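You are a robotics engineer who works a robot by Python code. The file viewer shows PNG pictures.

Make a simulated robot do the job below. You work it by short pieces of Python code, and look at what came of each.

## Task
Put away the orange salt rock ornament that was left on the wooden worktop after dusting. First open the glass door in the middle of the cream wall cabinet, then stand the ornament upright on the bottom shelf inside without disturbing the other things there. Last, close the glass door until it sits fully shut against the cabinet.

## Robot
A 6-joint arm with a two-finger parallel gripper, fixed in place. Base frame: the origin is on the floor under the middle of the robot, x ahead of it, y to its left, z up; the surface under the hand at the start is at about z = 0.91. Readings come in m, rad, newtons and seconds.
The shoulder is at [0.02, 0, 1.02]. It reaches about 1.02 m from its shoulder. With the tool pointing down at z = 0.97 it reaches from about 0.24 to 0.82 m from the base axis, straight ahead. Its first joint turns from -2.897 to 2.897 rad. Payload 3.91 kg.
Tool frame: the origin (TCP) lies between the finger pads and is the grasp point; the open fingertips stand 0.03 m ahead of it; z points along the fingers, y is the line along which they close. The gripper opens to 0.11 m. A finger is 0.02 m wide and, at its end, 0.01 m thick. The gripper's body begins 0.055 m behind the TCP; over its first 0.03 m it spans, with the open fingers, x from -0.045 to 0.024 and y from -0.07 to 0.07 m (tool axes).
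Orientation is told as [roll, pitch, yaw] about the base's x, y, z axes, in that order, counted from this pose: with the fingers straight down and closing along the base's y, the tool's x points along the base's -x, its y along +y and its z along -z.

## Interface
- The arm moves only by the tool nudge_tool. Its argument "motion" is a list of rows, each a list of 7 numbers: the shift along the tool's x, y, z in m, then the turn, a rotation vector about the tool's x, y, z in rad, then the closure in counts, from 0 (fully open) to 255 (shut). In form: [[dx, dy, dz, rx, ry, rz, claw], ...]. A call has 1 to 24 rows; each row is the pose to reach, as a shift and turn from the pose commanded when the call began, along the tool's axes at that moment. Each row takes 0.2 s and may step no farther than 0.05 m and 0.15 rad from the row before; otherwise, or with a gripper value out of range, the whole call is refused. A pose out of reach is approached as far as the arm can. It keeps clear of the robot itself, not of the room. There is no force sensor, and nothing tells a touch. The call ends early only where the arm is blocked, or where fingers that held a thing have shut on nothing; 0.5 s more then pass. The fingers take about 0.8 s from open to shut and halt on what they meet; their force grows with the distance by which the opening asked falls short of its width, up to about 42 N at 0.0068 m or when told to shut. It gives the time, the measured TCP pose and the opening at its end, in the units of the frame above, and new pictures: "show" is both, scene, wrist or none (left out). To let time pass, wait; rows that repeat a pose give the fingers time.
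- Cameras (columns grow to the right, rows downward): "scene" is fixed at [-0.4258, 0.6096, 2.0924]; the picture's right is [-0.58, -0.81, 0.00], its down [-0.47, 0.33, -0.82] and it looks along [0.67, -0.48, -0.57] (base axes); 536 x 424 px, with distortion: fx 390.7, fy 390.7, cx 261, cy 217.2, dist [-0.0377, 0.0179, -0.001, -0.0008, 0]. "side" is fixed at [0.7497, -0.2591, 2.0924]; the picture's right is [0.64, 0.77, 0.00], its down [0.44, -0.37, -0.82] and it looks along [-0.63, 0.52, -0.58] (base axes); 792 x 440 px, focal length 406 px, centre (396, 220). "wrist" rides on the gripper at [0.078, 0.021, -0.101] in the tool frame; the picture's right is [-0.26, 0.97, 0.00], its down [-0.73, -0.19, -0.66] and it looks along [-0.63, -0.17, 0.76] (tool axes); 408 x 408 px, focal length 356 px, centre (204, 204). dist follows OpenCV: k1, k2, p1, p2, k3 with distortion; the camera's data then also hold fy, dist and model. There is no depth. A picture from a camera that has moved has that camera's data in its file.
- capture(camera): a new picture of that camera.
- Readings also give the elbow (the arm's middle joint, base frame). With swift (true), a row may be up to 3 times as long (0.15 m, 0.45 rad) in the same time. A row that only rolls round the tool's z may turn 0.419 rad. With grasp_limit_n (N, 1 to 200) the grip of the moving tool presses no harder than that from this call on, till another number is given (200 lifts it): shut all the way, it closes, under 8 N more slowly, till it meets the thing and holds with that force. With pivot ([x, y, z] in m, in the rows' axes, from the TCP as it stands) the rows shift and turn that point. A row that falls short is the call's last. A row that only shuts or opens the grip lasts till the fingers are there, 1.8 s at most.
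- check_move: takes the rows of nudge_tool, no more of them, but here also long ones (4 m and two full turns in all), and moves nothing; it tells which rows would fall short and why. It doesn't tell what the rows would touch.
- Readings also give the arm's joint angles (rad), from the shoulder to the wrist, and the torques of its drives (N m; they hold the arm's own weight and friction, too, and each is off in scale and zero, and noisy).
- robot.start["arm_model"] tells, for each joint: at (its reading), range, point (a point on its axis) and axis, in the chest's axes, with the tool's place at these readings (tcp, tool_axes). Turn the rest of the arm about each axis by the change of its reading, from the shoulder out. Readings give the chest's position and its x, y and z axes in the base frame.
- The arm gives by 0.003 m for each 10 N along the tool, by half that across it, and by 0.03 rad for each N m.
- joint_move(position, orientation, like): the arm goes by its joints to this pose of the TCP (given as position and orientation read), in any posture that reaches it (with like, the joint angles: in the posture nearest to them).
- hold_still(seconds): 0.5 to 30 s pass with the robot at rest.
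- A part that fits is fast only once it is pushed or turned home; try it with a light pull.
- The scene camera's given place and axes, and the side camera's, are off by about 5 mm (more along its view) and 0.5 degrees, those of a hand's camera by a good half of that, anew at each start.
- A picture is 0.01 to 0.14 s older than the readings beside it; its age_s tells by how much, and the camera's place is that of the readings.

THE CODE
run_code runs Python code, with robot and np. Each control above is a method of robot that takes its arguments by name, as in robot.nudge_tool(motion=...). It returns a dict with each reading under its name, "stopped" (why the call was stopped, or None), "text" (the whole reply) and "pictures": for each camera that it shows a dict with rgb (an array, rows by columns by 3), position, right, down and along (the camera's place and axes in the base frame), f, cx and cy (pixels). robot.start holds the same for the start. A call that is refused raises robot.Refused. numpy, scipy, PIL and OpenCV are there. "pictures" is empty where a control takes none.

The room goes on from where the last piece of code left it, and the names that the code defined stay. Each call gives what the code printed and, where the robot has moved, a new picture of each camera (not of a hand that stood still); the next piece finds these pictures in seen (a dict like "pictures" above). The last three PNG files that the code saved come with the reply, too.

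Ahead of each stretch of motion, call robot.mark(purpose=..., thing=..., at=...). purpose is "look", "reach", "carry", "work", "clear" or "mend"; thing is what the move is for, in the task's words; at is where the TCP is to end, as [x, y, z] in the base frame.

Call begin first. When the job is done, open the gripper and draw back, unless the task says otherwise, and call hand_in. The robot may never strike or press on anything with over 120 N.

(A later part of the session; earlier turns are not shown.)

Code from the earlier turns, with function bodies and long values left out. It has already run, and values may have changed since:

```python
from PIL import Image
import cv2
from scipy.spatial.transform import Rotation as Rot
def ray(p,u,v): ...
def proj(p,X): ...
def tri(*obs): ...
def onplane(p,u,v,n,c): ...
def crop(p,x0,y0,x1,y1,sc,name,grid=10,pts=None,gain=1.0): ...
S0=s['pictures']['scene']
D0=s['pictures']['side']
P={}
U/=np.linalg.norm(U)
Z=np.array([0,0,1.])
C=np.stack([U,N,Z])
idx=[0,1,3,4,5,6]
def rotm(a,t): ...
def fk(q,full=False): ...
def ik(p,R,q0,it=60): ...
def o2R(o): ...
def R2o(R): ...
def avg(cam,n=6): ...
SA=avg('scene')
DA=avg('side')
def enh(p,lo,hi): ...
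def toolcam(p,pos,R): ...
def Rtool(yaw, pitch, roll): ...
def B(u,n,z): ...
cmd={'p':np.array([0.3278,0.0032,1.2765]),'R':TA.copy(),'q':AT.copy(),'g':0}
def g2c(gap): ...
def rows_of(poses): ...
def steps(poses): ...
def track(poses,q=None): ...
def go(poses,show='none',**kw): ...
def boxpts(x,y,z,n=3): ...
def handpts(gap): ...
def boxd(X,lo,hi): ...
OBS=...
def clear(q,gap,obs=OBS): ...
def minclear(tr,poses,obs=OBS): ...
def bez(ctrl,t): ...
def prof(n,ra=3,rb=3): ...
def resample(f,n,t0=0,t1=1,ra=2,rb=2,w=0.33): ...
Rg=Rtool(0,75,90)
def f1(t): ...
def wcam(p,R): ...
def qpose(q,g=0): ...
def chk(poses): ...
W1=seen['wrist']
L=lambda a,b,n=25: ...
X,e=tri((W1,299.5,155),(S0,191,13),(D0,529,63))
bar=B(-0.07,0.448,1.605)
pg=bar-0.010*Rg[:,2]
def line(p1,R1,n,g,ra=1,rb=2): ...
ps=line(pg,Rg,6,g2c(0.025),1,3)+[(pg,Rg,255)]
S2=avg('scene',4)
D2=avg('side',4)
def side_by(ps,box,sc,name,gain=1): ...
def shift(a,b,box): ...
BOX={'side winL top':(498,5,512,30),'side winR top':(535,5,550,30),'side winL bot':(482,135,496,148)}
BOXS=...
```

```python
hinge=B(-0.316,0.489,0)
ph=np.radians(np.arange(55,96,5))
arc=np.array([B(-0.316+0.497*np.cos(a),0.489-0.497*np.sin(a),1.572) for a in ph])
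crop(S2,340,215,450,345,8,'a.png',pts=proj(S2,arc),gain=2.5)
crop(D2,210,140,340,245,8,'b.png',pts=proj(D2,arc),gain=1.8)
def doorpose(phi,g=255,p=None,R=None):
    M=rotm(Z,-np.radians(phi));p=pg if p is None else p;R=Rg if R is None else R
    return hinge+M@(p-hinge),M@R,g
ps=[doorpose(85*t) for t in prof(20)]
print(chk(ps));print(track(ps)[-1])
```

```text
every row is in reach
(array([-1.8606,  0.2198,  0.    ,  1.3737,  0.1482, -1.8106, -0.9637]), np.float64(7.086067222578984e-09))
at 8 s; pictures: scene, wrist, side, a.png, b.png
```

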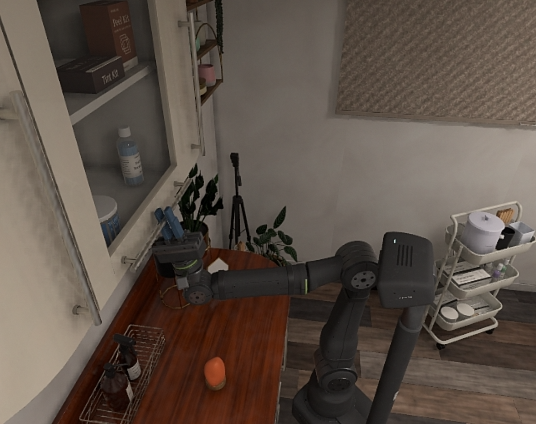

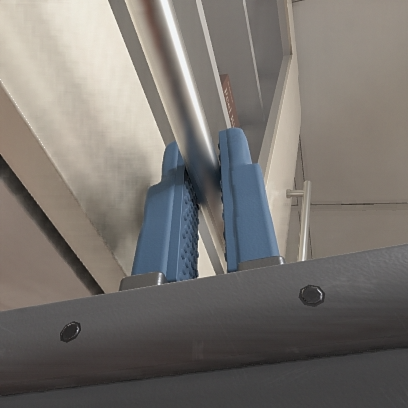

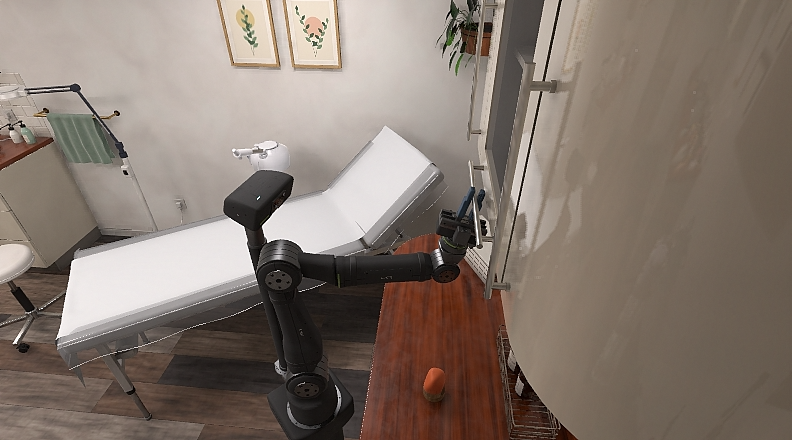

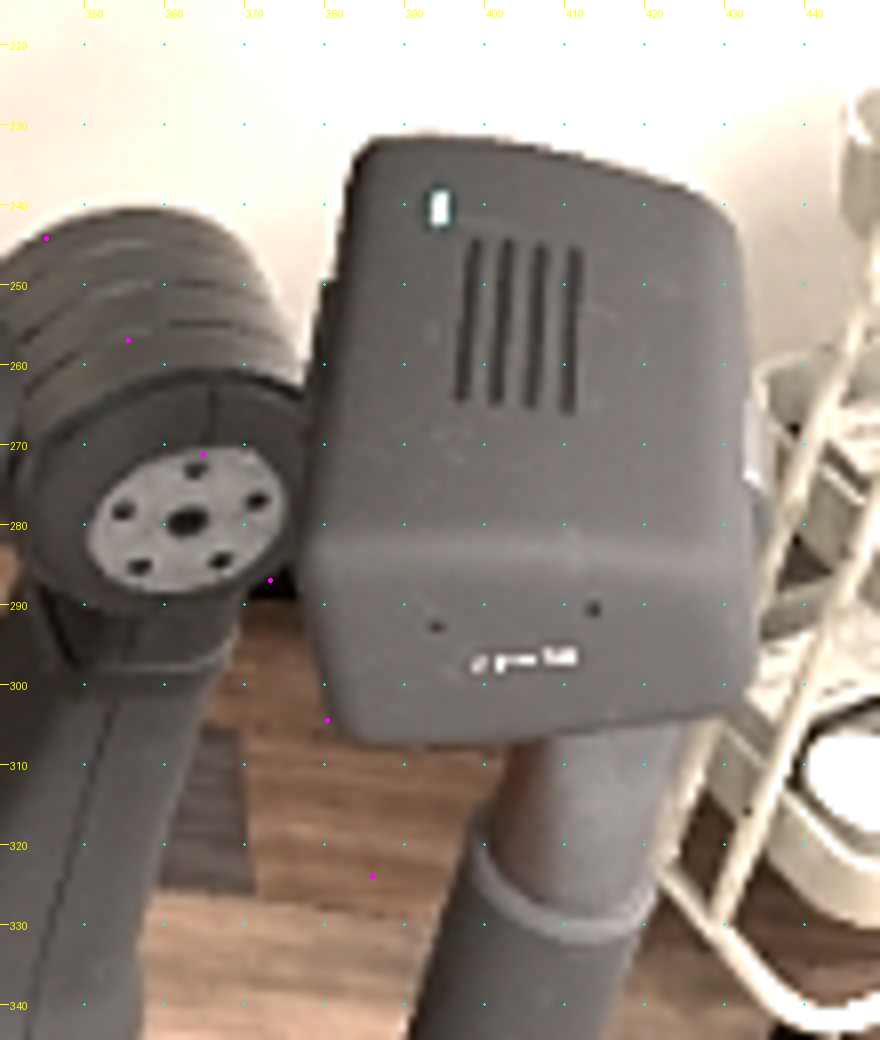

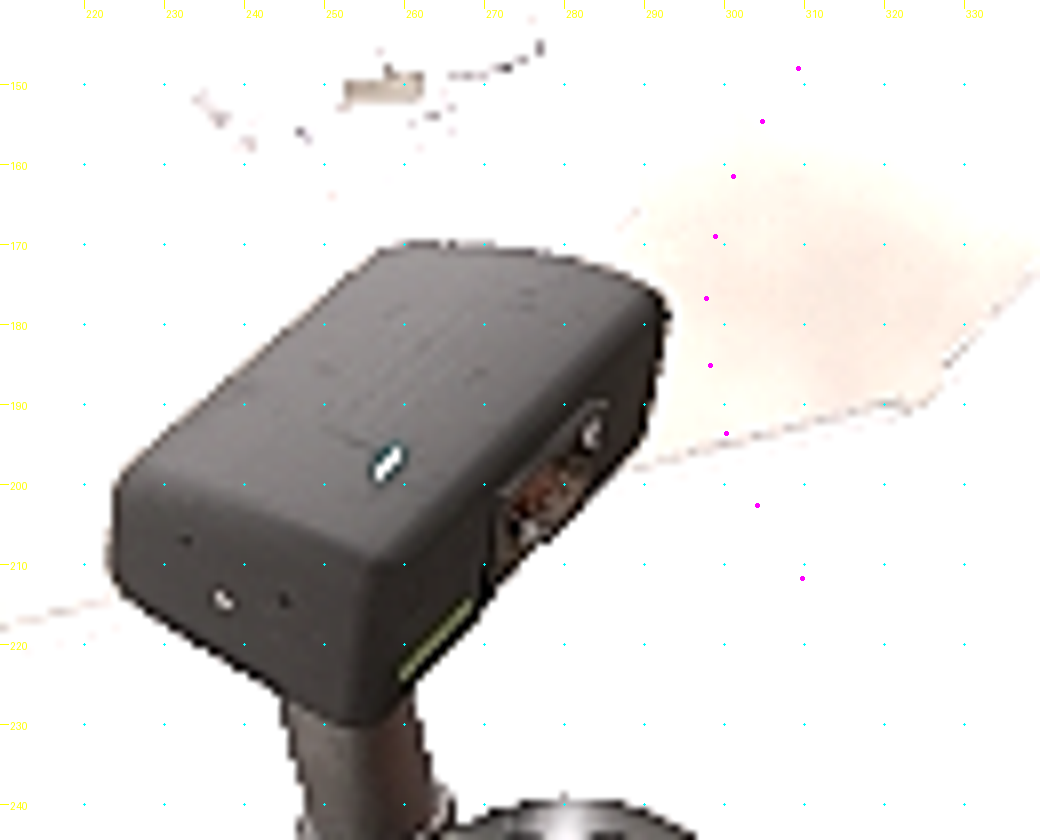

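```python
ps=[doorpose(68*t) for t in prof(20,4,3)]
print(steps(ps))
robot.mark(purpose='work',thing='glass door',at=ps[-1][0].tolist())
r=go(ps,grasp_limit_n=14)
```

```text
(np.float64(0.018), np.float64(0.0719))
t: 12.7
position: [-0.0169, 0.3571, 1.5962]
orientation: [2.88, 0.006, -1.972]
finger_gap: 0.0123
joint angles: [-1.792, 0.045, 0.0, 1.562, 0.213, -1.759, -0.599]
joint torques: [0.37, -4.07, -0.39, -9.97, 0.69, 2.27, 0.31]
elbow: [0.0238, -0.01, 1.4416]
joints allow a turn about the tool's z of: [3.491, -2.269]
chest position: [-0.0007, 0.0005, 1.0205]
chest axes: [[1.0, 0.0, 0.0001], [0.0, 1.0, 0.0005], [-0.0001, -0.0005, 1.0]]
cab [-0.2634  0.2418  1.5962] err [ 0.0009 -0.0028  0.0009] rot err [ 0.0056  0.002  -0.0044]
at 13 s; pictures: scene, wrist, side
```

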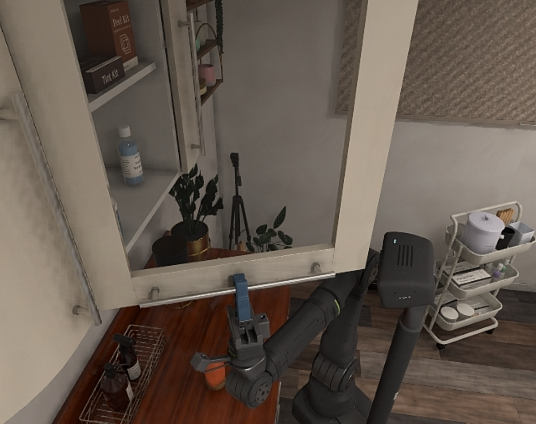

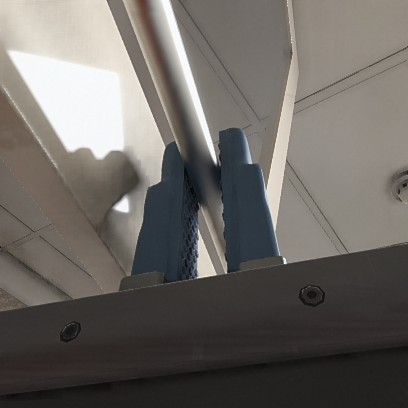

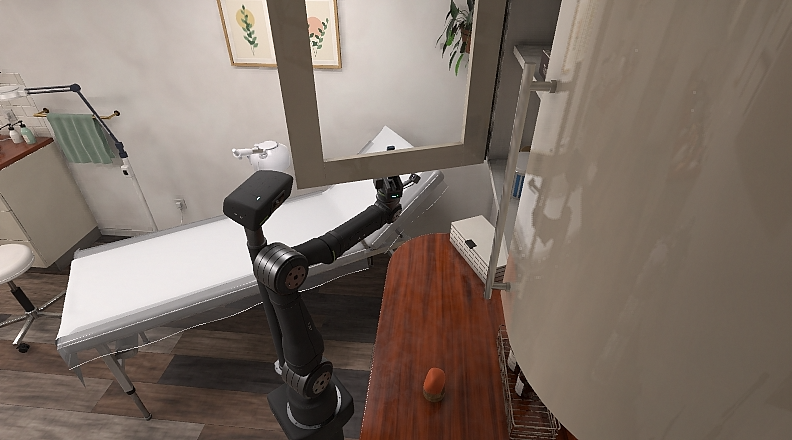

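```python
W3=seen['wrist'];S3=avg('scene',4);D3=avg('side',4)
M=rotm(Z,-np.radians(68))
dp=np.array([B(.179,.486,1.572),B(.179,.504,1.572),B(-.317,.486,1.572),B(-.317,.504,1.572),P['hL'],P['hR'],P['pL'],B(-.25,.486,1.636),B(.107,.486,1.636)])
dpo=(dp-hinge)@M.T+hinge
crop(S3,90,220,400,340,5,'a.png',grid=10,pts=proj(S3,dpo),gain=1.6)
crop(D3,270,120,540,230,6,'b.png',grid=10,pts=proj(D3,dpo),gain=1.4)
crop(D3,480,130,540,230,10,'c.png',grid=10,gain=1.8)
```

```text
at 13 s; pictures: a.png, b.png, c.png
```

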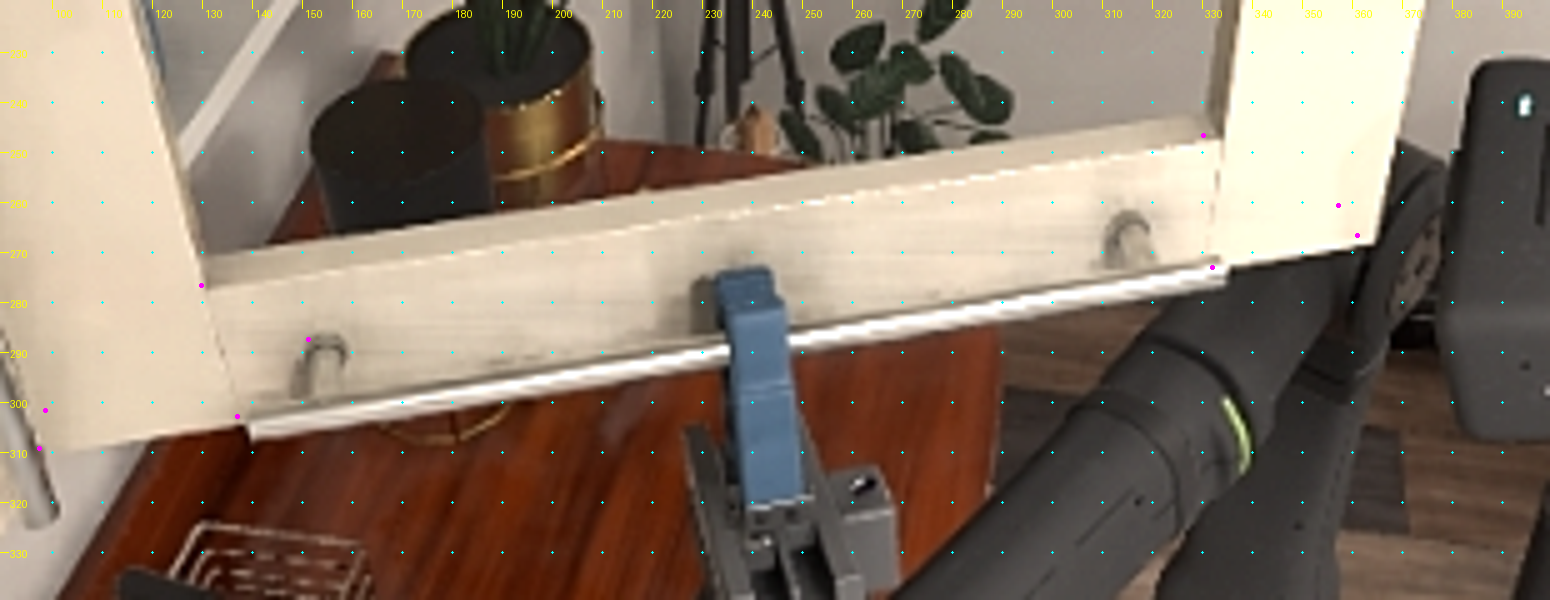

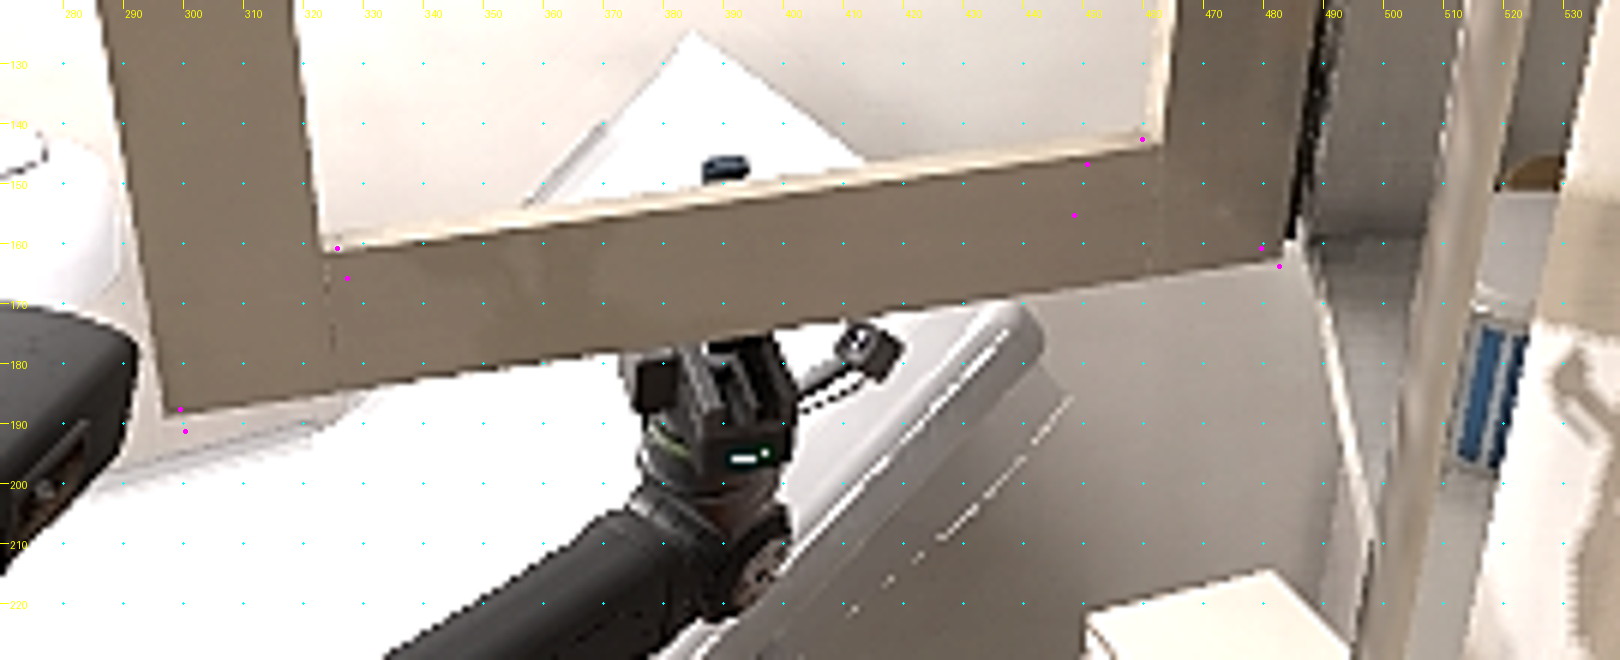

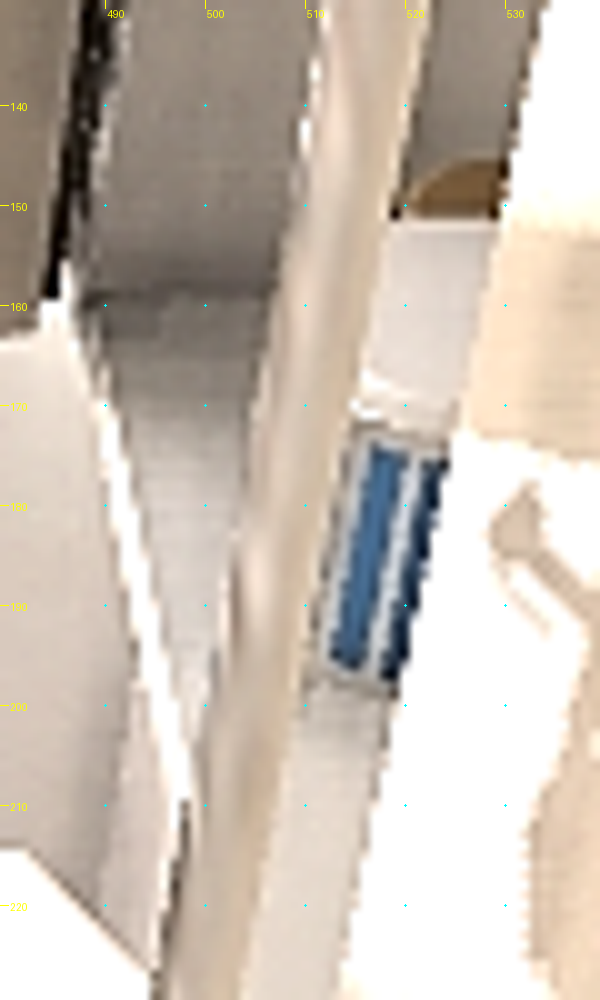

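```python
print('tub bottom',C@onplane(D3,519,199.5,Z,1.588),C@onplane(D3,511,196,Z,1.588))
print('shelf front',C@onplane(D3,491,170,Z,1.588),C@onplane(D3,498.5,205,Z,1.588),C@onplane(S3,145,220,Z,1.588),C@onplane(S3,125.5,248,Z,1.588))
X,e=tri((S0,99,208),(D3,526,160));print('lid',C@X,e)
for yg in (-30,-20,20,30):
  for yp in (np.sign(yg)*12,np.sign(yg)*20):
    th=-10
    Ra=Rtool(yg,th,180);pa=B(-0.023,0.396,0.97);Rb=Rtool(yp,th,180)
    for seed in ([-.9,0,0,2.4,.5,-.9,2.6],[-.9,0,0,2.4,-.5,-.9,-2.6],[-.9,0,0,2.4,2.6,.9,.3],[-.9,0,0,2.4,-2.6,.9,-.3]):
        q,e=ik(pa,Ra,seed)
        if e>1e-4:continue
        way=[(pa+(B(-0.013,.43,1.67)-pa)*t,Rtool(yg+(yp-yg)*t,th,180),0) for t in np.linspace(0,1,60)]+[(B(-0.013,n,1.665),Rb,0) for n in np.linspace(.43,.59,6)]
        tr=track(way,q);print(yg,yp,q[idx].round(2),tr[59][0][idx].round(2),tr[-1][0][idx].round(2),round(max(e for _,e in tr),4))
```

```text
tub bottom [-0.0996  0.5588  1.588 ] [-0.1135  0.5426  1.588 ]
shelf front [-0.2386  0.5092  1.588 ] [-0.072   0.5088  1.588 ] [-0.0711  0.5016  1.588 ] [-0.1707  0.5018  1.588 ]
lid [-0.1415  0.5624  1.6642] [0.0065105315219512565, 0.006510531521951447]
-30 -12 [-1.38  0.51  2.38  1.16 -1.29  2.91] [-1.1  -0.09  0.85  2.56 -1.09  0.39] [-0.97  0.28  0.48  2.69 -1.04  0.31] 0.0
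-30 -12 [-1.38  0.51  2.38 -1.98  1.29 -0.23] [-1.1  -0.09  0.85 -0.58  1.09 -2.75] [-0.97  0.28  0.48 -0.45  1.04 -2.83] 0.0
-30 -20 [-1.38  0.51  2.38  1.16 -1.29  2.91] [-1.19 -0.05  0.82  2.33 -1.19  0.53] [-1.03  0.32  0.43  2.49 -1.13  0.44] 0.0
-30 -20 [-1.38  0.51  2.38 -1.98  1.29 -0.23] [-1.19 -0.05  0.82 -0.81  1.19 -2.61] [-1.03  0.32  0.43 -0.66  1.13 -2.71] 0.0
-20 -12 [-1.3   0.49  2.46  0.89 -1.27  2.99] [-1.1  -0.09  0.85  2.56 -1.09  0.39] [-0.97  0.28  0.48  2.69 -1.04  0.31] 0.0
-20 -12 [-1.29  0.49  2.46 -2.25  1.27 -0.15] [-1.1  -0.09  0.85 -0.58  1.09 -2.75] [-0.97  0.28  0.48 -0.45  1.04 -2.83] 0.0
-20 -20 [-1.3   0.49  2.46  0.89 -1.27  2.99] [-1.19 -0.05  0.82  2.33 -1.19  0.53] [-1.03  0.32  0.43  2.49 -1.13  0.44] 0.0
-20 -20 [-1.29  0.49  2.46 -2.25  1.27 -0.15] [-1.19 -0.05  0.82 -0.81  1.19 -2.61] [-1.03  0.32  0.43 -0.66  1.13 -2.71] 0.0
20 12 [-0.63  0.48  2.52  2.61  1.27  0.07] [-0.72 -0.11  0.86  0.32  1.02  2.92] [-0.75  0.26  0.51  0.29  1.    2.94] 0.0
20 20 [-0.63  0.48  2.52  2.61  1.27  0.07] [-0.61 -0.09  0.85  0.6   1.1   2.74] [-0.68  0.29  0.47  0.52  1.07  2.79] 0.0
30 12 [-0.49  0.49  2.46 -0.86 -1.27 -3.  ] [-0.72 -0.11  0.86 -2.82 -1.02 -0.22] [-0.75  0.26  0.51 -2.85 -1.   -0.2 ] 0.0
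30 12 [-0.49  0.49  2.46  2.29  1.27  0.14] [-0.72 -0.11  0.86  0.32  1.02  2.92] [-0.75  0.26  0.51  0.29  1.    2.94] 0.0
30 20 [-0.49  0.49  2.46 -0.86 -1.27 -3.  ] [-0.61 -0.09  0.85 -2.54 -1.1  -0.4 ] [-0.68  0.29  0.47 -2.62 -1.07 -0.35] 0.0
30 20 [-0.49  0.49  2.46  2.29  1.27  0.14] [-0.61 -0.09  0.85  0.6   1.1   2.74] [-0.68  0.29  0.47  0.52  1.07  2.79] 0.0
at 13 s; pictures: none, as the robot has not moved
```

```python
p68,R68,_=doorpose(68)
g=g2c(0.026)
pd=p68-0.085*R68[:,2]
ps=[(p68,R68,g)]+line(pd,R68,5,g,2,1)
print(steps(ps),track(ps)[-1])
robot.mark(purpose='clear',thing='handle of the glass door',at=pd.tolist())
r=go(ps)
S4=avg('scene',3);D4=avg('side',3)
print(shift(S3,S4,(360,60,420,160)),shift(D3,D4,(262,0,320,100)))
```

```text
(np.float64(0.0243), np.float64(0.0)) (array([-1.8342,  0.1223,  0.    ,  1.6913,  0.2235, -1.9675, -0.5894]), np.float64(5.074115274988565e-08))
t: 14.7
position: [-0.0365, 0.3677, 1.513]
orientation: [2.881, -0.005, -1.964]
finger_gap: 0.0265
joint angles: [-1.836, 0.12, 0.0, 1.695, 0.225, -1.967, -0.588]
joint torques: [-0.12, -9.51, -0.4, -9.78, -0.37, 0.11, 0.12]
elbow: [0.0153, 0.0211, 1.4414]
joints allow a turn about the tool's z of: [3.491, -2.269]
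chest position: [-0.0006, 0.001, 1.0205]
chest axes: [[1.0, 0.0, 0.0], [0.0, 1.0, 0.0], [0.0, 0.0, 1.0]]
cab [-0.2847  0.2355  1.513 ] err [-0.0001 -0.0008 -0.0002] rot err [-0.0042 -0.003   0.0036]
[0.997 0.3  ] [ 0.999 -0.   ]
at 15 s; pictures: scene, wrist, side
```

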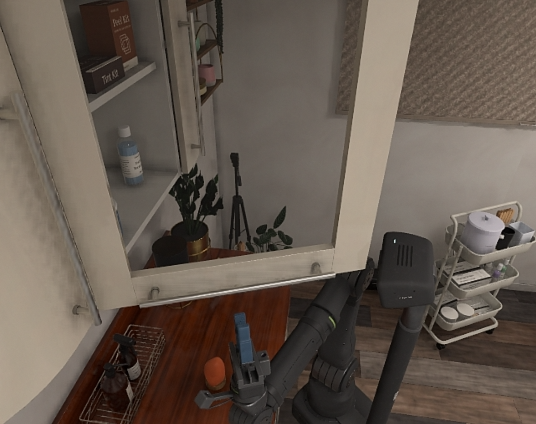

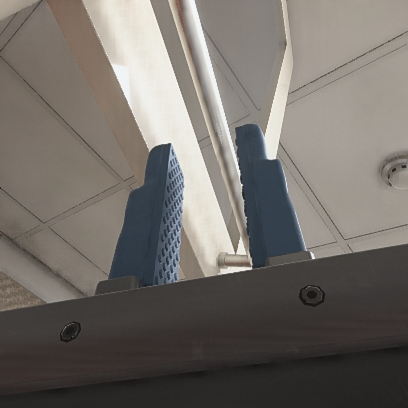

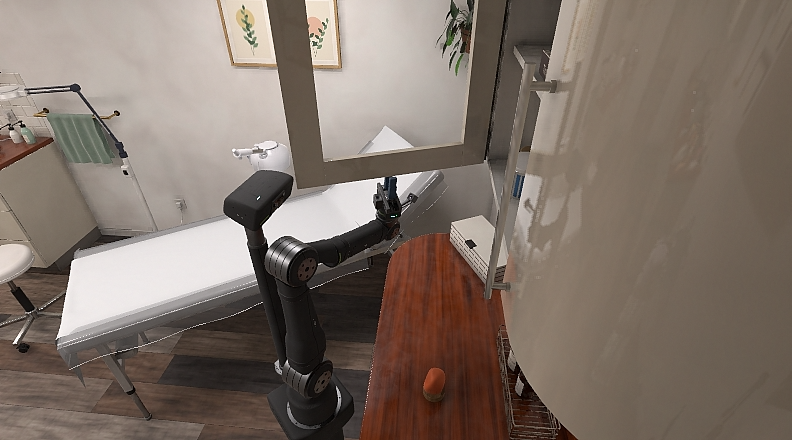

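```python
W4=seen['wrist'];qdoor=cmd['q'].copy()
orn=B(-0.023,0.396,0.91)
Ro=Rtool(-30,-10,180);po=orn+Z*0.062
hdir=Ro[:,2]*[1,1,0];hdir/=np.linalg.norm(hdir)
ppo=po-0.065*hdir+Z*0.05
qo,e=ik(po,Ro,[-1.38,.51,0,2.38,1.16,-1.29,2.91]);qpo,e2=ik(ppo,Ro,qo);print(qo,e,qpo,e2)
qs0,_=ik(cmd['p'],cmd['R'],cmd['q'])
def door_d(X,phi=68):
    M=rotm(Z,np.radians(phi));Y=((X-hinge)@M.T+hinge)@C.T
    return np.minimum(boxd(Y,(-.32,.48,1.568),(.19,.505,2.3)),boxd(Y,(-.245,.44,1.598),(.11,.48,1.612)))
OBS2={k:v for k,v in OBS.items() if k!='bar'};OBS2['cab']=((-.7,.5,1.566),(.55,.85,1.59));OBS2['orn']=((-.06,.36,.9),(.014,.432,1.035))
OBS2['box']=((-.8,.42,.9),(-.35,.8,1.1))
def clear2(q,gap,obs=OBS2):
    c=clear(q,gap,obs);p,R,pts,_=fk(q,True)
    A=np.vstack([np.linspace(pts[2],pts[4],8),np.linspace(pts[4],p-0.13*R[:,2],3)])
    c['door']=round(float(min(door_d(handpts(gap)@R.T+p).min(),door_d(A).min()-.05)),3);return c
g0=cmd['g']
qa=qs0+(qpo-qs0)*np.array([.3,0.0,0,.45,.3,.45,.33]);qb=qs0+(qpo-qs0)*np.array([.7,0.0,0,.95,.7,1.0,.85])
def f2(t):
    p,R,_=qpose(bez([qs0,qa,qb,qpo],t));return p,R,g0*(1-np.clip((t-.12)/.5,0,1))
ps=resample(f2,24,ra=1,rb=2);print(steps(ps))
tr=track(ps)
for (q,e),(p,R,g) in zip(tr,ps):print(q[idx].round(2),(C@p).round(3),round(g),clear2(q,.11*(1-g/255)))
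print(chk(ps))
```

```text
[-1.3786  0.5045  0.      2.3811  1.1665 -1.2888  2.9031] 1.2871370453216303e-09 [-1.6373  0.2743  0.      2.4281  1.4643 -1.3282  2.698 ] 2.1806508654961573e-06
(np.float64(0.0285), np.float64(0.1423))
[-1.83  0.12  1.71  0.25 -1.95 -0.52] [-0.286  0.244  1.505] 195 {'cab': 0.221, 'vR': 0.452, 'vL': 0.211, 'top': 0.347, 'head': 0.002, 'plant': 0.489, 'basket': 0.367, 'orn': 0.355, 'box': 0.241, 'door': 0.046}
[-1.82  0.12  1.76  0.3  -1.91 -0.37] [-0.287  0.26   1.487] 195 {'cab': 0.221, 'vR': 0.452, 'vL': 0.205, 'top': 0.33, 'head': 0.002, 'plant': 0.489, 'basket': 0.357, 'orn': 0.342, 'box': 0.23, 'door': 0.06}
[-1.81  0.12  1.8   0.35 -1.87 -0.22] [-0.287  0.275  1.469] 195 {'cab': 0.21, 'vR': 0.452, 'vL': 0.2, 'top': 0.315, 'head': 0.002, 'plant': 0.488, 'basket': 0.348, 'orn': 0.329, 'box': 0.221, 'door': 0.077}
[-1.81  0.12  1.84  0.4  -1.84 -0.07] [-0.286  0.29   1.449] 184 {'cab': 0.202, 'vR': 0.452, 'vL': 0.201, 'top': 0.3, 'head': 0.002, 'plant': 0.488, 'basket': 0.331, 'orn': 0.316, 'box': 0.214, 'door': 0.093}
[-1.8   0.12  1.88  0.45 -1.8   0.08] [-0.283  0.303  1.428] 168 {'cab': 0.201, 'vR': 0.452, 'vL': 0.205, 'top': 0.285, 'head': 0.002, 'plant': 0.487, 'basket': 0.315, 'orn': 0.302, 'box': 0.208, 'door': 0.107}
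[-1.79  0.12  1.92  0.5  -1.76  0.23] [-0.28   0.316  1.407] 152 {'cab': 0.206, 'vR': 0.451, 'vL': 0.213, 'top': 0.271, 'head': 0.002, 'plant': 0.486, 'basket': 0.301, 'orn': 0.289, 'box': 0.204, 'door': 0.117}
[-1.78  0.13  1.96  0.55 -1.73  0.38] [-0.275  0.328  1.384] 137 {'cab': 0.218, 'vR': 0.451, 'vL': 0.223, 'top': 0.258, 'head': 0.002, 'plant': 0.486, 'basket': 0.284, 'orn': 0.274, 'box': 0.189, 'door': 0.116}
[-1.78  0.13  2.    0.6  -1.7   0.54] [-0.268  0.338  1.362] 122 {'cab': 0.231, 'vR': 0.451, 'vL': 0.236, 'top': 0.245, 'head': 0.002, 'plant': 0.485, 'basket': 0.268, 'orn': 0.253, 'box': 0.174, 'door': 0.116}
[-1.77  0.13  2.03  0.64 -1.66  0.69] [-0.261  0.348  1.338] 106 {'cab': 0.239, 'vR': 0.451, 'vL': 0.252, 'top': 0.232, 'head': 0.003, 'plant': 0.482, 'basket': 0.255, 'orn': 0.233, 'box': 0.162, 'door': 0.116}
[-1.76  0.13  2.07  0.7  -1.63  0.84] [-0.253  0.356  1.314] 91 {'cab': 0.248, 'vR': 0.451, 'vL': 0.271, 'top': 0.22, 'head': 0.003, 'plant': 0.48, 'basket': 0.244, 'orn': 0.215, 'box': 0.152, 'door': 0.115}
[-1.75  0.13  2.11  0.75 -1.6   0.99] [-0.243  0.363  1.29 ] 76 {'cab': 0.26, 'vR': 0.45, 'vL': 0.292, 'top': 0.209, 'head': 0.003, 'plant': 0.478, 'basket': 0.218, 'orn': 0.2, 'box': 0.141, 'door': 0.115}
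[-1.74  0.14  2.14  0.8  -1.57  1.14] [-0.232  0.369  1.266] 61 {'cab': 0.274, 'vR': 0.45, 'vL': 0.316, 'top': 0.197, 'head': 0.004, 'plant': 0.473, 'basket': 0.195, 'orn': 0.188, 'box': 0.13, 'door': 0.114}
[-1.73  0.14  2.17  0.85 -1.54  1.29] [-0.22   0.373  1.242] 45 {'cab': 0.291, 'vR': 0.45, 'vL': 0.342, 'top': 0.187, 'head': 0.004, 'plant': 0.454, 'basket': 0.177, 'orn': 0.177, 'box': 0.124, 'door': 0.114}
[-1.73  0.15  2.21  0.9  -1.51  1.44] [-0.207  0.376  1.217] 29 {'cab': 0.31, 'vR': 0.449, 'vL': 0.371, 'top': 0.177, 'head': 0.005, 'plant': 0.435, 'basket': 0.165, 'orn': 0.166, 'box': 0.121, 'door': 0.113}
[-1.72  0.15  2.24  0.96 -1.48  1.59] [-0.193  0.378  1.194] 13 {'cab': 0.331, 'vR': 0.449, 'vL': 0.39, 'top': 0.164, 'head': 0.006, 'plant': 0.412, 'basket': 0.159, 'orn': 0.153, 'box': 0.122, 'door': 0.112}
[-1.71  0.16  2.27  1.01 -1.45  1.74] [-0.179  0.378  1.17 ] 0 {'cab': 0.355, 'vR': 0.448, 'vL': 0.405, 'top': 0.149, 'head': 0.007, 'plant': 0.39, 'basket': 0.16, 'orn': 0.134, 'box': 0.123, 'door': 0.111}
[-1.7   0.17  2.3   1.07 -1.43  1.88] [-0.163  0.377  1.147] 0 {'cab': 0.383, 'vR': 0.447, 'vL': 0.423, 'top': 0.136, 'head': 0.009, 'plant': 0.37, 'basket': 0.163, 'orn': 0.112, 'box': 0.131, 'door': 0.11}
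[-1.69  0.18  2.33  1.12 -1.4   2.03] [-0.147  0.374  1.124] 0 {'cab': 0.399, 'vR': 0.447, 'vL': 0.445, 'top': 0.125, 'head': 0.01, 'plant': 0.35, 'basket': 0.166, 'orn': 0.091, 'box': 0.143, 'door': 0.109}
[-1.68  0.19  2.35  1.18 -1.38  2.17] [-0.13   0.37   1.102] 0 {'cab': 0.412, 'vR': 0.446, 'vL': 0.465, 'top': 0.116, 'head': 0.013, 'plant': 0.333, 'basket': 0.169, 'orn': 0.076, 'box': 0.158, 'door': 0.108}
[-1.67  0.2   2.38  1.25 -1.36  2.31] [-0.112  0.364  1.081] 0 {'cab': 0.418, 'vR': 0.445, 'vL': 0.484, 'top': 0.108, 'head': 0.016, 'plant': 0.317, 'basket': 0.173, 'orn': 0.052, 'box': 0.173, 'door': 0.106}
[-1.66  0.22  2.4   1.31 -1.35  2.45] [-0.094  0.358  1.06 ] 0 {'cab': 0.414, 'vR': 0.444, 'vL': 0.482, 'top': 0.097, 'head': 0.02, 'plant': 0.305, 'basket': 0.176, 'orn': 0.024, 'box': 0.189, 'door': 0.106}
[-1.65  0.24  2.42  1.38 -1.33  2.58] [-0.075  0.349  1.041] 0 {'cab': 0.408, 'vR': 0.443, 'vL': 0.476, 'top': 0.087, 'head': 0.025, 'plant': 0.294, 'basket': 0.181, 'orn': 0.008, 'box': 0.207, 'door': 0.105}
[-1.64  0.26  2.42  1.44 -1.33  2.66] [-0.062  0.343  1.028] 0 {'cab': 0.403, 'vR': 0.442, 'vL': 0.471, 'top': 0.081, 'head': 0.03, 'plant': 0.288, 'basket': 0.184, 'orn': 0.015, 'box': 0.22, 'door': 0.105}
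[-1.64  0.27  2.43  1.46 -1.33  2.7 ] [-0.056  0.34   1.022] 0 {'cab': 0.4, 'vR': 0.441, 'vL': 0.467, 'top': 0.077, 'head': 0.033, 'plant': 0.286, 'basket': 0.186, 'orn': 0.021, 'box': 0.225, 'door': 0.105}
every row is in reach
at 15 s; pictures: scene, wrist, side
```

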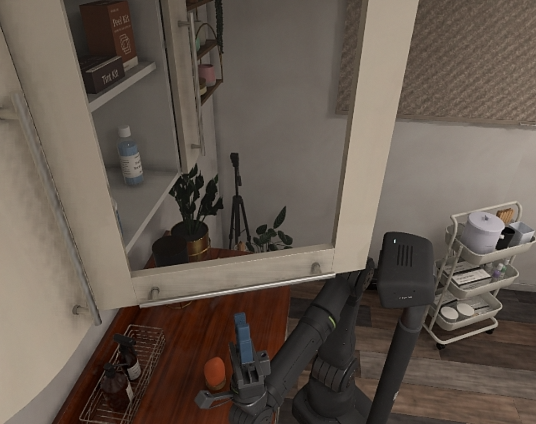

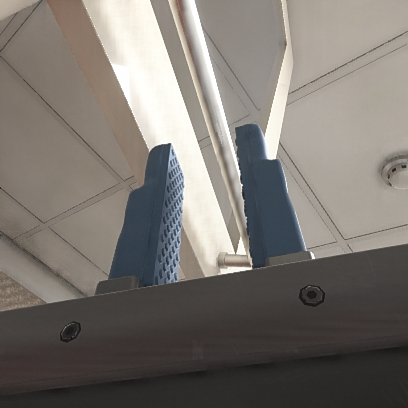

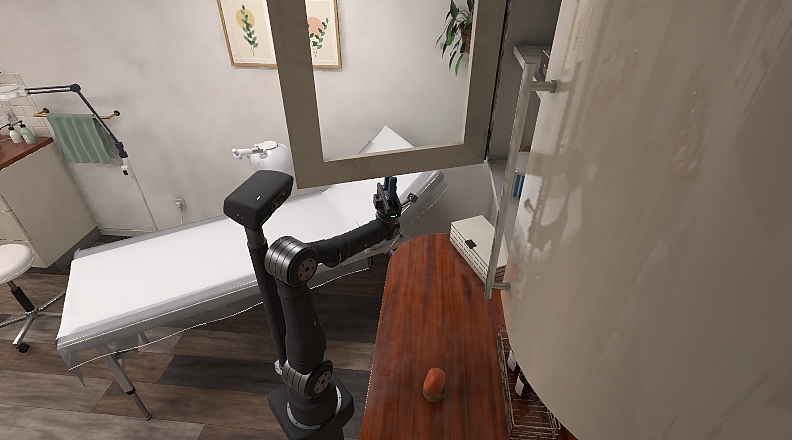

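```python
ppo=po-0.075*hdir+Z*0.06
qpo,e2=ik(ppo,Ro,qo)
qup,_=ik(ppo+Z*0.13-0.02*hdir,Ro,qpo)
qa=qs0+(qpo-qs0)*np.array([.3,0.0,0,.45,.3,.45,.33]);qb=qup.copy();qb[6]=2.2;qb[4]=1.35
print(qpo,qup)
ps=resample(f2,24,ra=1,rb=2);print(steps(ps))
tr=track(ps)
for (q,e),(p,R,g) in list(zip(tr,ps))[::1]:
    c=clear2(q,.11*(1-g/255));print(q[idx].round(2),(C@p).round(3),round(g),c['orn'],c['door'],c['box'])
Rp=Rtool(-12,-10,180)
full=ps[1::2]+[(po,Ro,0)]+[(po+(B(-0.013,.435,1.675)-po)*t,Rtool(-30+18*t,-10,180),100) for t in np.linspace(0,1,9)[1:]]+[(B(-0.013,.59,1.67),Rp,100),(B(-0.013,.59,1.648),Rp,100)]
print(len(full),chk(full))
print(proj(wcam(ppo,Ro),np.array([orn,orn+Z*.06,orn+Z*.12])))
```

```text
[-1.6807  0.2304  0.      2.4279  1.514  -1.3438  2.6511] [-1.769  -0.1802  0.      2.2872  1.6873 -1.4239  2.0927]
(np.float64(0.0442), np.float64(0.1372))
[-1.83  0.12  1.71  0.25 -1.95 -0.52] [-0.285  0.244  1.505] 195 0.355 0.046 0.241
[-1.83  0.12  1.75  0.3  -1.91 -0.38] [-0.285  0.258  1.489] 195 0.344 0.058 0.233
[-1.82  0.11  1.79  0.36 -1.88 -0.23] [-0.283  0.272  1.474] 195 0.334 0.071 0.227
[-1.82  0.11  1.83  0.41 -1.85 -0.09] [-0.278  0.284  1.458] 185 0.323 0.082 0.223
[-1.81  0.1   1.87  0.47 -1.82  0.06] [-0.273  0.295  1.443] 170 0.313 0.091 0.221
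[-1.81  0.09  1.9   0.52 -1.78  0.2 ] [-0.266  0.305  1.427] 155 0.303 0.101 0.22
[-1.8   0.08  1.94  0.58 -1.75  0.34] [-0.258  0.315  1.411] 140 0.291 0.112 0.216
[-1.8   0.07  1.97  0.64 -1.73  0.49] [-0.249  0.323  1.394] 126 0.274 0.126 0.206
[-1.79  0.06  2.    0.69 -1.7   0.63] [-0.24   0.33   1.378] 111 0.258 0.131 0.198
[-1.79  0.05  2.03  0.75 -1.67  0.77] [-0.23   0.337  1.36 ] 97 0.244 0.134 0.192
[-1.78  0.04  2.06  0.81 -1.64  0.91] [-0.22   0.343  1.343] 83 0.232 0.137 0.188
[-1.78  0.03  2.09  0.87 -1.62  1.05] [-0.21   0.347  1.324] 69 0.221 0.14 0.184
[-1.78  0.03  2.12  0.92 -1.59  1.19] [-0.199  0.351  1.306] 54 0.212 0.142 0.18
[-1.77  0.02  2.14  0.98 -1.57  1.33] [-0.188  0.354  1.286] 40 0.203 0.144 0.176
[-1.77  0.02  2.17  1.04 -1.54  1.47] [-0.177  0.357  1.266] 25 0.193 0.145 0.173
[-1.76  0.01  2.2   1.1  -1.52  1.61] [-0.166  0.358  1.244] 9 0.181 0.145 0.171
[-1.75  0.02  2.23  1.15 -1.49  1.75] [-0.154  0.358  1.222] 0 0.165 0.144 0.167
[-1.75  0.02  2.26  1.21 -1.47  1.9 ] [-0.142  0.358  1.198] 0 0.147 0.143 0.168
[-1.74  0.03  2.29  1.27 -1.45  2.05] [-0.129  0.356  1.172] 0 0.125 0.139 0.17
[-1.73  0.05  2.32  1.33 -1.42  2.2 ] [-0.115  0.353  1.144] 0 0.104 0.134 0.177
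[-1.72  0.09  2.35  1.4  -1.39  2.36] [-0.099  0.348  1.111] 0 0.071 0.125 0.189
[-1.7   0.15  2.39  1.46 -1.37  2.52] [-0.08   0.34   1.072] 0 0.03 0.113 0.207
[-1.69  0.2   2.42  1.5  -1.35  2.61] [-0.067  0.334  1.045] 0 0.027 0.107 0.219
[-1.68  0.23  2.43  1.51 -1.34  2.65] [-0.061  0.331  1.032] 0 0.029 0.105 0.225
23 every row is in reach
[[241.1183 218.4389]
 [224.2283 163.2396]
 [198.6796  79.7426]]
at 15 s; pictures: scene, wrist, side
```

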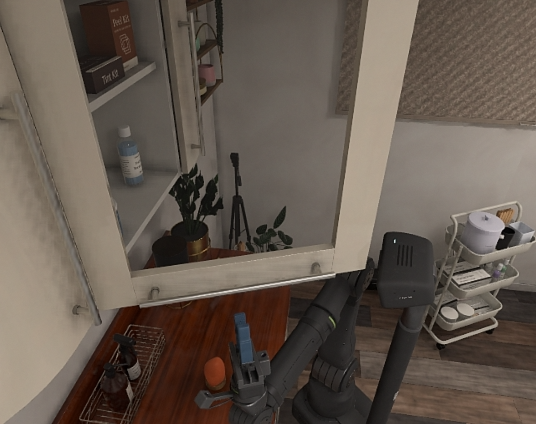

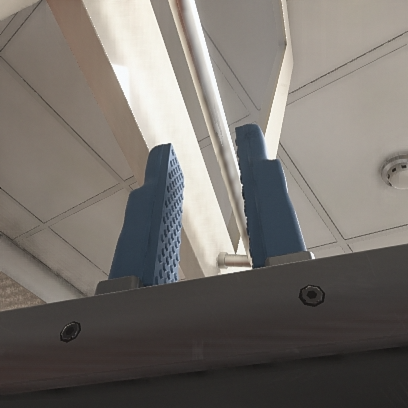

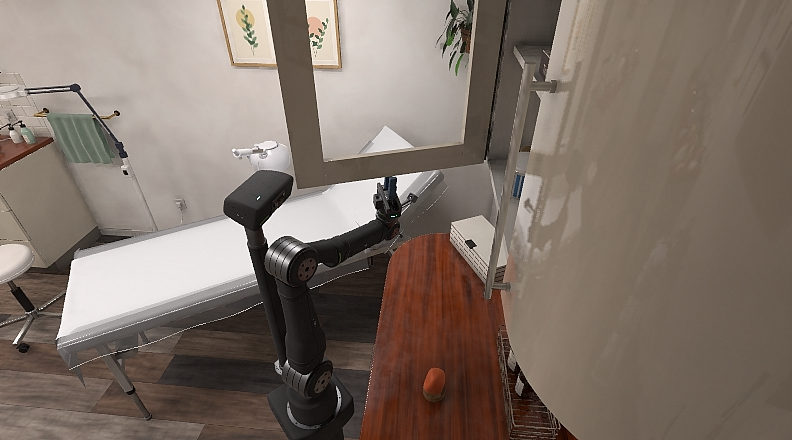

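```python
t=chk(ps);print(t);assert t.startswith('every')
robot.mark(purpose='reach',thing='orange salt rock ornament',at=po.tolist())
r=go(ps)
```

```text
every row is in reach
t: 20.0
position: [0.1883, 0.278, 1.0312]
orientation: [-0.017, 1.399, -2.891]
finger_gap: 0.1097
joint angles: [-1.684, 0.234, 0.0, 2.431, 1.513, -1.347, 2.662]
joint torques: [-0.72, -7.79, -0.31, -3.55, -0.49, -1.02, -0.02]
elbow: [0.0129, 0.0694, 1.4375]
joints allow a turn about the tool's z of: [0.349, -5.585]
chest position: [-0.0006, 0.0012, 1.0205]
chest axes: [[1.0, 0.0, 0.0], [0.0, 1.0, -0.0002], [0.0, 0.0002, 1.0]]
cab [-0.0619  0.33    1.0312] err [-0.0014 -0.001  -0.0008] rot err [0.0039 0.0011 0.0009]
at 20 s; pictures: scene, wrist, side
```

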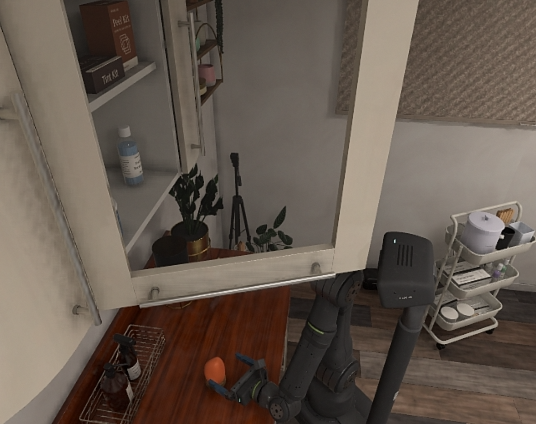

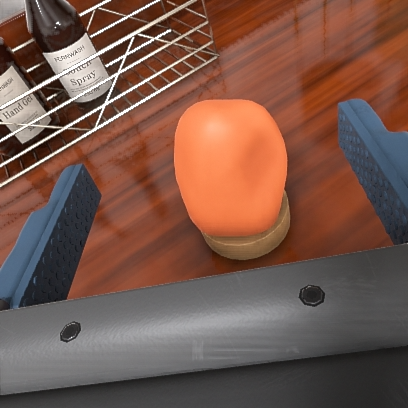

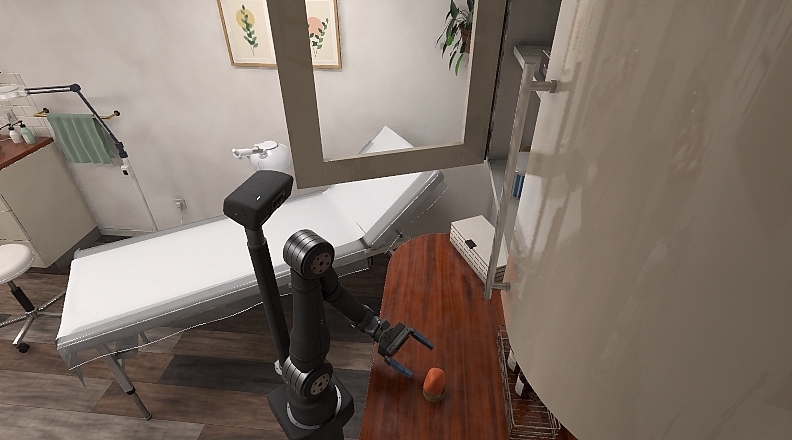

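```python
W5=seen['wrist']
from scipy.optimize import least_squares
th=np.linspace(0,2*np.pi,40)
def circ(c,r,z):return np.stack([c[0]+r*np.cos(th),c[1]+r*np.sin(th),z+0*th],1)
crop(W5,160,85,310,275,6,'a.png',pts=proj(W5,np.vstack([circ(orn,.034,.91),circ(orn,.034,.928)])))
L5=[(205,101),(190,108),(180,121),(175,140),(174,160),(177,182),(184,204),(193,222),(202,231)]
R5=[(245,99),(262,106),(275,122),(284,143),(288,165),(286,188),(281,207),(275,224),(265,233)]
ydir=Ro[:,1]
for a,b in zip(L5,R5):
    A=onplane(W5,*a,hdir,hdir@orn)-orn;Bb=onplane(W5,*b,hdir,hdir@orn)-orn
    print(round(A@ydir,4),round(A[2],4),'|',round(Bb@ydir,4),round(Bb[2],4))
E=np.array([onplane(W5,*uv,Z,.91) for uv in [(212,249),(225,257),(243,260),(262,256),(278,246),(288,231)]])
f=least_squares(lambda x:np.hypot(E[:,0]-x[0],E[:,1]-x[1])-x[2],[orn[0],orn[1],.034]);print(C@np.r_[f.x[:2],0],f.x[2],C@ydir)
```

```text
0.0001 0.1079 | 0.0208 0.1031
-0.0088 0.106 | 0.0289 0.0961
-0.0165 0.0994 | 0.0346 0.0833
-0.0235 0.0873 | 0.0381 0.066
-0.0292 0.0723 | 0.0389 0.0466
-0.0337 0.0528 | 0.0358 0.0246
-0.0361 0.0295 | 0.0305 0.0045
-0.036 0.0069 | 0.024 -0.0155
-0.0326 -0.0067 | 0.0149 -0.0254
[-0.0223  0.3918  0.    ] 0.032904810497976736 [ 0.866 -0.5    0.   ]
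at 20 s; pictures: a.png
```

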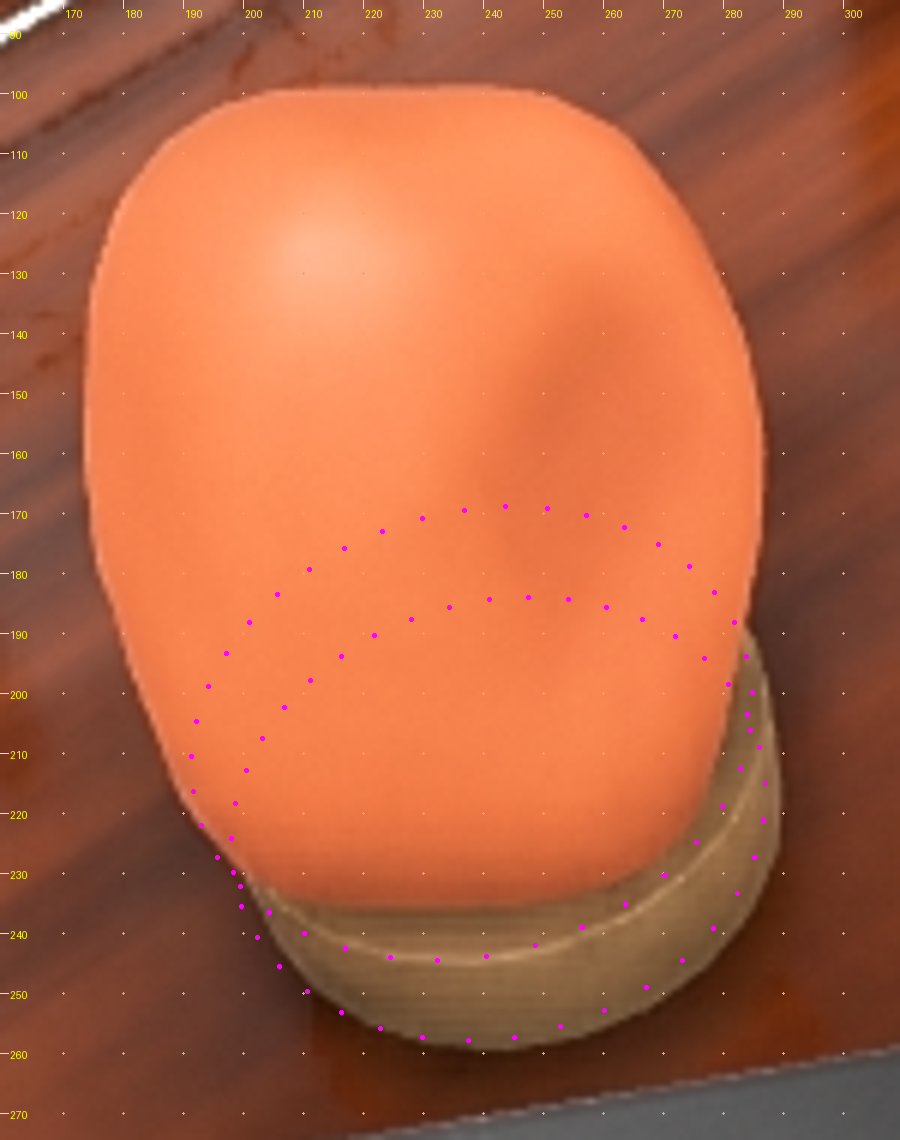

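```python
orn=B(-0.022,0.394,0.91);po=orn+Z*0.051
c0=cmd['p'].copy();c1=po-0.04*hdir+Z*0.008
ps=[(bez([c0,c1,po],t),Ro,0) for t in prof(6,1,3)]+[(po,Ro,255)]
print(steps(ps),track(ps)[-1]);t=chk(ps);print(t);assert t.startswith('every')
robot.mark(purpose='reach',thing='orange salt rock ornament',at=po.tolist())
r=go(ps,grasp_limit_n=38)
```

```text
(np.float64(0.0303), np.float64(0.0)) (array([-1.3797,  0.5479,  0.    ,  2.3848,  1.1555, -1.3078,  2.9479]), np.float64(1.8076951223313826e-08))
every row is in reach
t: 22.8
position: [0.2609, 0.2946, 0.9611]
orientation: [-0.019, 1.399, -2.891]
finger_gap: 0.0735
joint angles: [-1.381, 0.552, 0.0, 2.386, 1.155, -1.311, 2.955]
joint torques: [-0.56, -12.77, -0.28, -1.44, -0.34, -0.96, 0.02]
elbow: [0.0578, 0.1893, 1.3932]
joints allow a turn about the tool's z of: [0.0, -5.934]
chest position: [-0.0006, 0.001, 1.0205]
chest axes: [[1.0, 0.0, 0.0], [0.0, 1.0, 0.0], [0.0, 0.0, 1.0]]
cab [-0.022   0.3929  0.9611] err [-0.     -0.0011  0.0001] rot err [0.004  0.0014 0.0029]
at 23 s; pictures: scene, wrist, side
```

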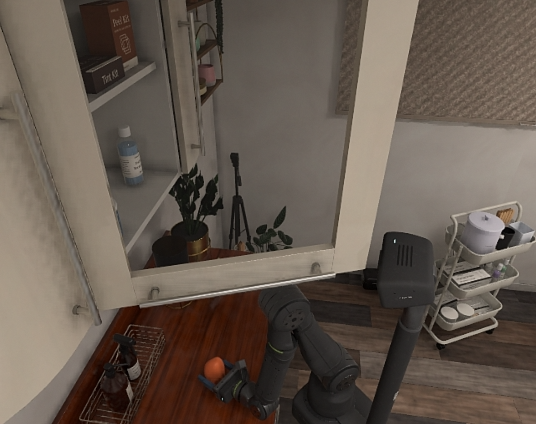

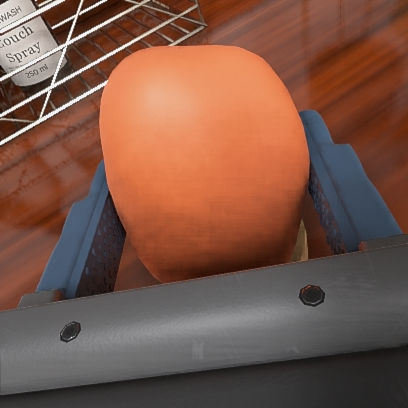

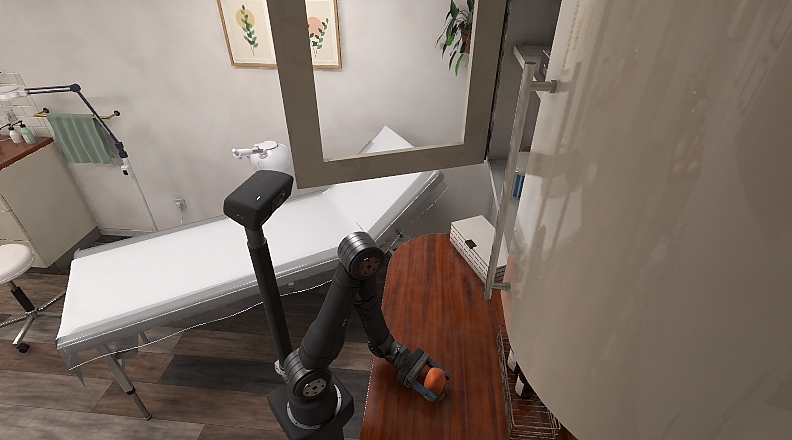

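```python
W6=seen['wrist'];tq_grasp=r['joint torques']
pent=B(-0.035,0.45,1.675)
sm=lambda t:np.clip(t,0,1)**2*(3-2*np.clip(t,0,1))
def f3(t):
    return bez([po,po+Z*0.25,B(-0.04,0.405,1.66),pent],t),Rtool(-30+18*sm((t-.3)/.65),-10,180),255
ps=resample(f3,22,ra=4,rb=4);print(steps(ps))
tr=track(ps)
for (q,e),(p,R,g) in zip(tr,ps):
    c=clear2(q,.074);print(q[idx].round(2),(C@p).round(3),c['cab'],c['door'],c['head'],round(e,4))
print(chk(ps))
```

```text
(np.float64(0.0401), np.float64(0.0422))
[-1.38  0.52  2.39  1.16 -1.3   2.92] [-0.022  0.394  0.969] 0.324 0.134 0.129 0.0
[-1.38  0.45  2.39  1.18 -1.27  2.86] [-0.022  0.394  0.985] 0.339 0.126 0.105 0.0
[-1.38  0.35  2.38  1.21 -1.23  2.76] [-0.022  0.394  1.009] 0.363 0.119 0.071 0.0
[-1.38  0.23  2.37  1.26 -1.19  2.62] [-0.022  0.394  1.041] 0.397 0.115 0.031 0.0
[-1.38  0.1   2.34  1.33 -1.14  2.45] [-0.023  0.395  1.081] 0.398 0.124 0.002 0.0
[-1.38 -0.01  2.29  1.4  -1.11  2.28] [-0.024  0.395  1.121] 0.361 0.149 0.011 0.0
[-1.38 -0.1   2.23  1.48 -1.09  2.11] [-0.024  0.396  1.161] 0.325 0.172 0.028 0.0
[-1.38 -0.17  2.17  1.55 -1.09  1.96] [-0.025  0.397  1.202] 0.289 0.182 0.044 0.0
[-1.38 -0.22  2.09  1.62 -1.09  1.82] [-0.026  0.398  1.242] 0.255 0.181 0.052 0.0
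[-1.38 -0.26  2.01  1.67 -1.09  1.68] [-0.027  0.399  1.282] 0.223 0.172 0.054 0.0
[-1.38 -0.28  1.92  1.73 -1.08  1.56] [-0.028  0.401  1.322] 0.194 0.159 0.047 0.0
[-1.37 -0.29  1.83  1.79 -1.08  1.43] [-0.029  0.403  1.362] 0.17 0.132 0.036 0.0
[-1.36 -0.3   1.73  1.85 -1.06  1.31] [-0.03   0.405  1.402] 0.152 0.097 0.02 0.0
[-1.34 -0.29  1.63  1.92 -1.05  1.19] [-0.031  0.407  1.442] 0.128 0.065 0.004 0.0
[-1.32 -0.28  1.52  2.   -1.04  1.06] [-0.032  0.41   1.482] 0.09 0.041 -0.012 0.0
[-1.3  -0.26  1.4   2.09 -1.04  0.93] [-0.033  0.414  1.522] 0.057 0.033 -0.021 0.0
[-1.27 -0.22  1.27  2.19 -1.04  0.8 ] [-0.034  0.418  1.562] 0.038 0.039 -0.021 0.0
[-1.24 -0.18  1.13  2.29 -1.05  0.67] [-0.035  0.424  1.601] 0.037 0.047 -0.033 0.0
[-1.21 -0.13  1.    2.39 -1.07  0.56] [-0.036  0.43   1.633] 0.042 0.054 -0.034 0.0
[-1.18 -0.08  0.89  2.45 -1.09  0.48] [-0.036  0.437  1.656] 0.057 0.06 -0.024 0.0
[-1.17 -0.05  0.81  2.49 -1.11  0.44] [-0.036  0.444  1.67 ] 0.068 0.063 -0.029 0.0
[-1.16 -0.02  0.78  2.5  -1.12  0.43] [-0.035  0.45   1.675] 0.071 0.065 -0.031 0.0
every row is in reach
at 23 s; pictures: scene, wrist, side
```

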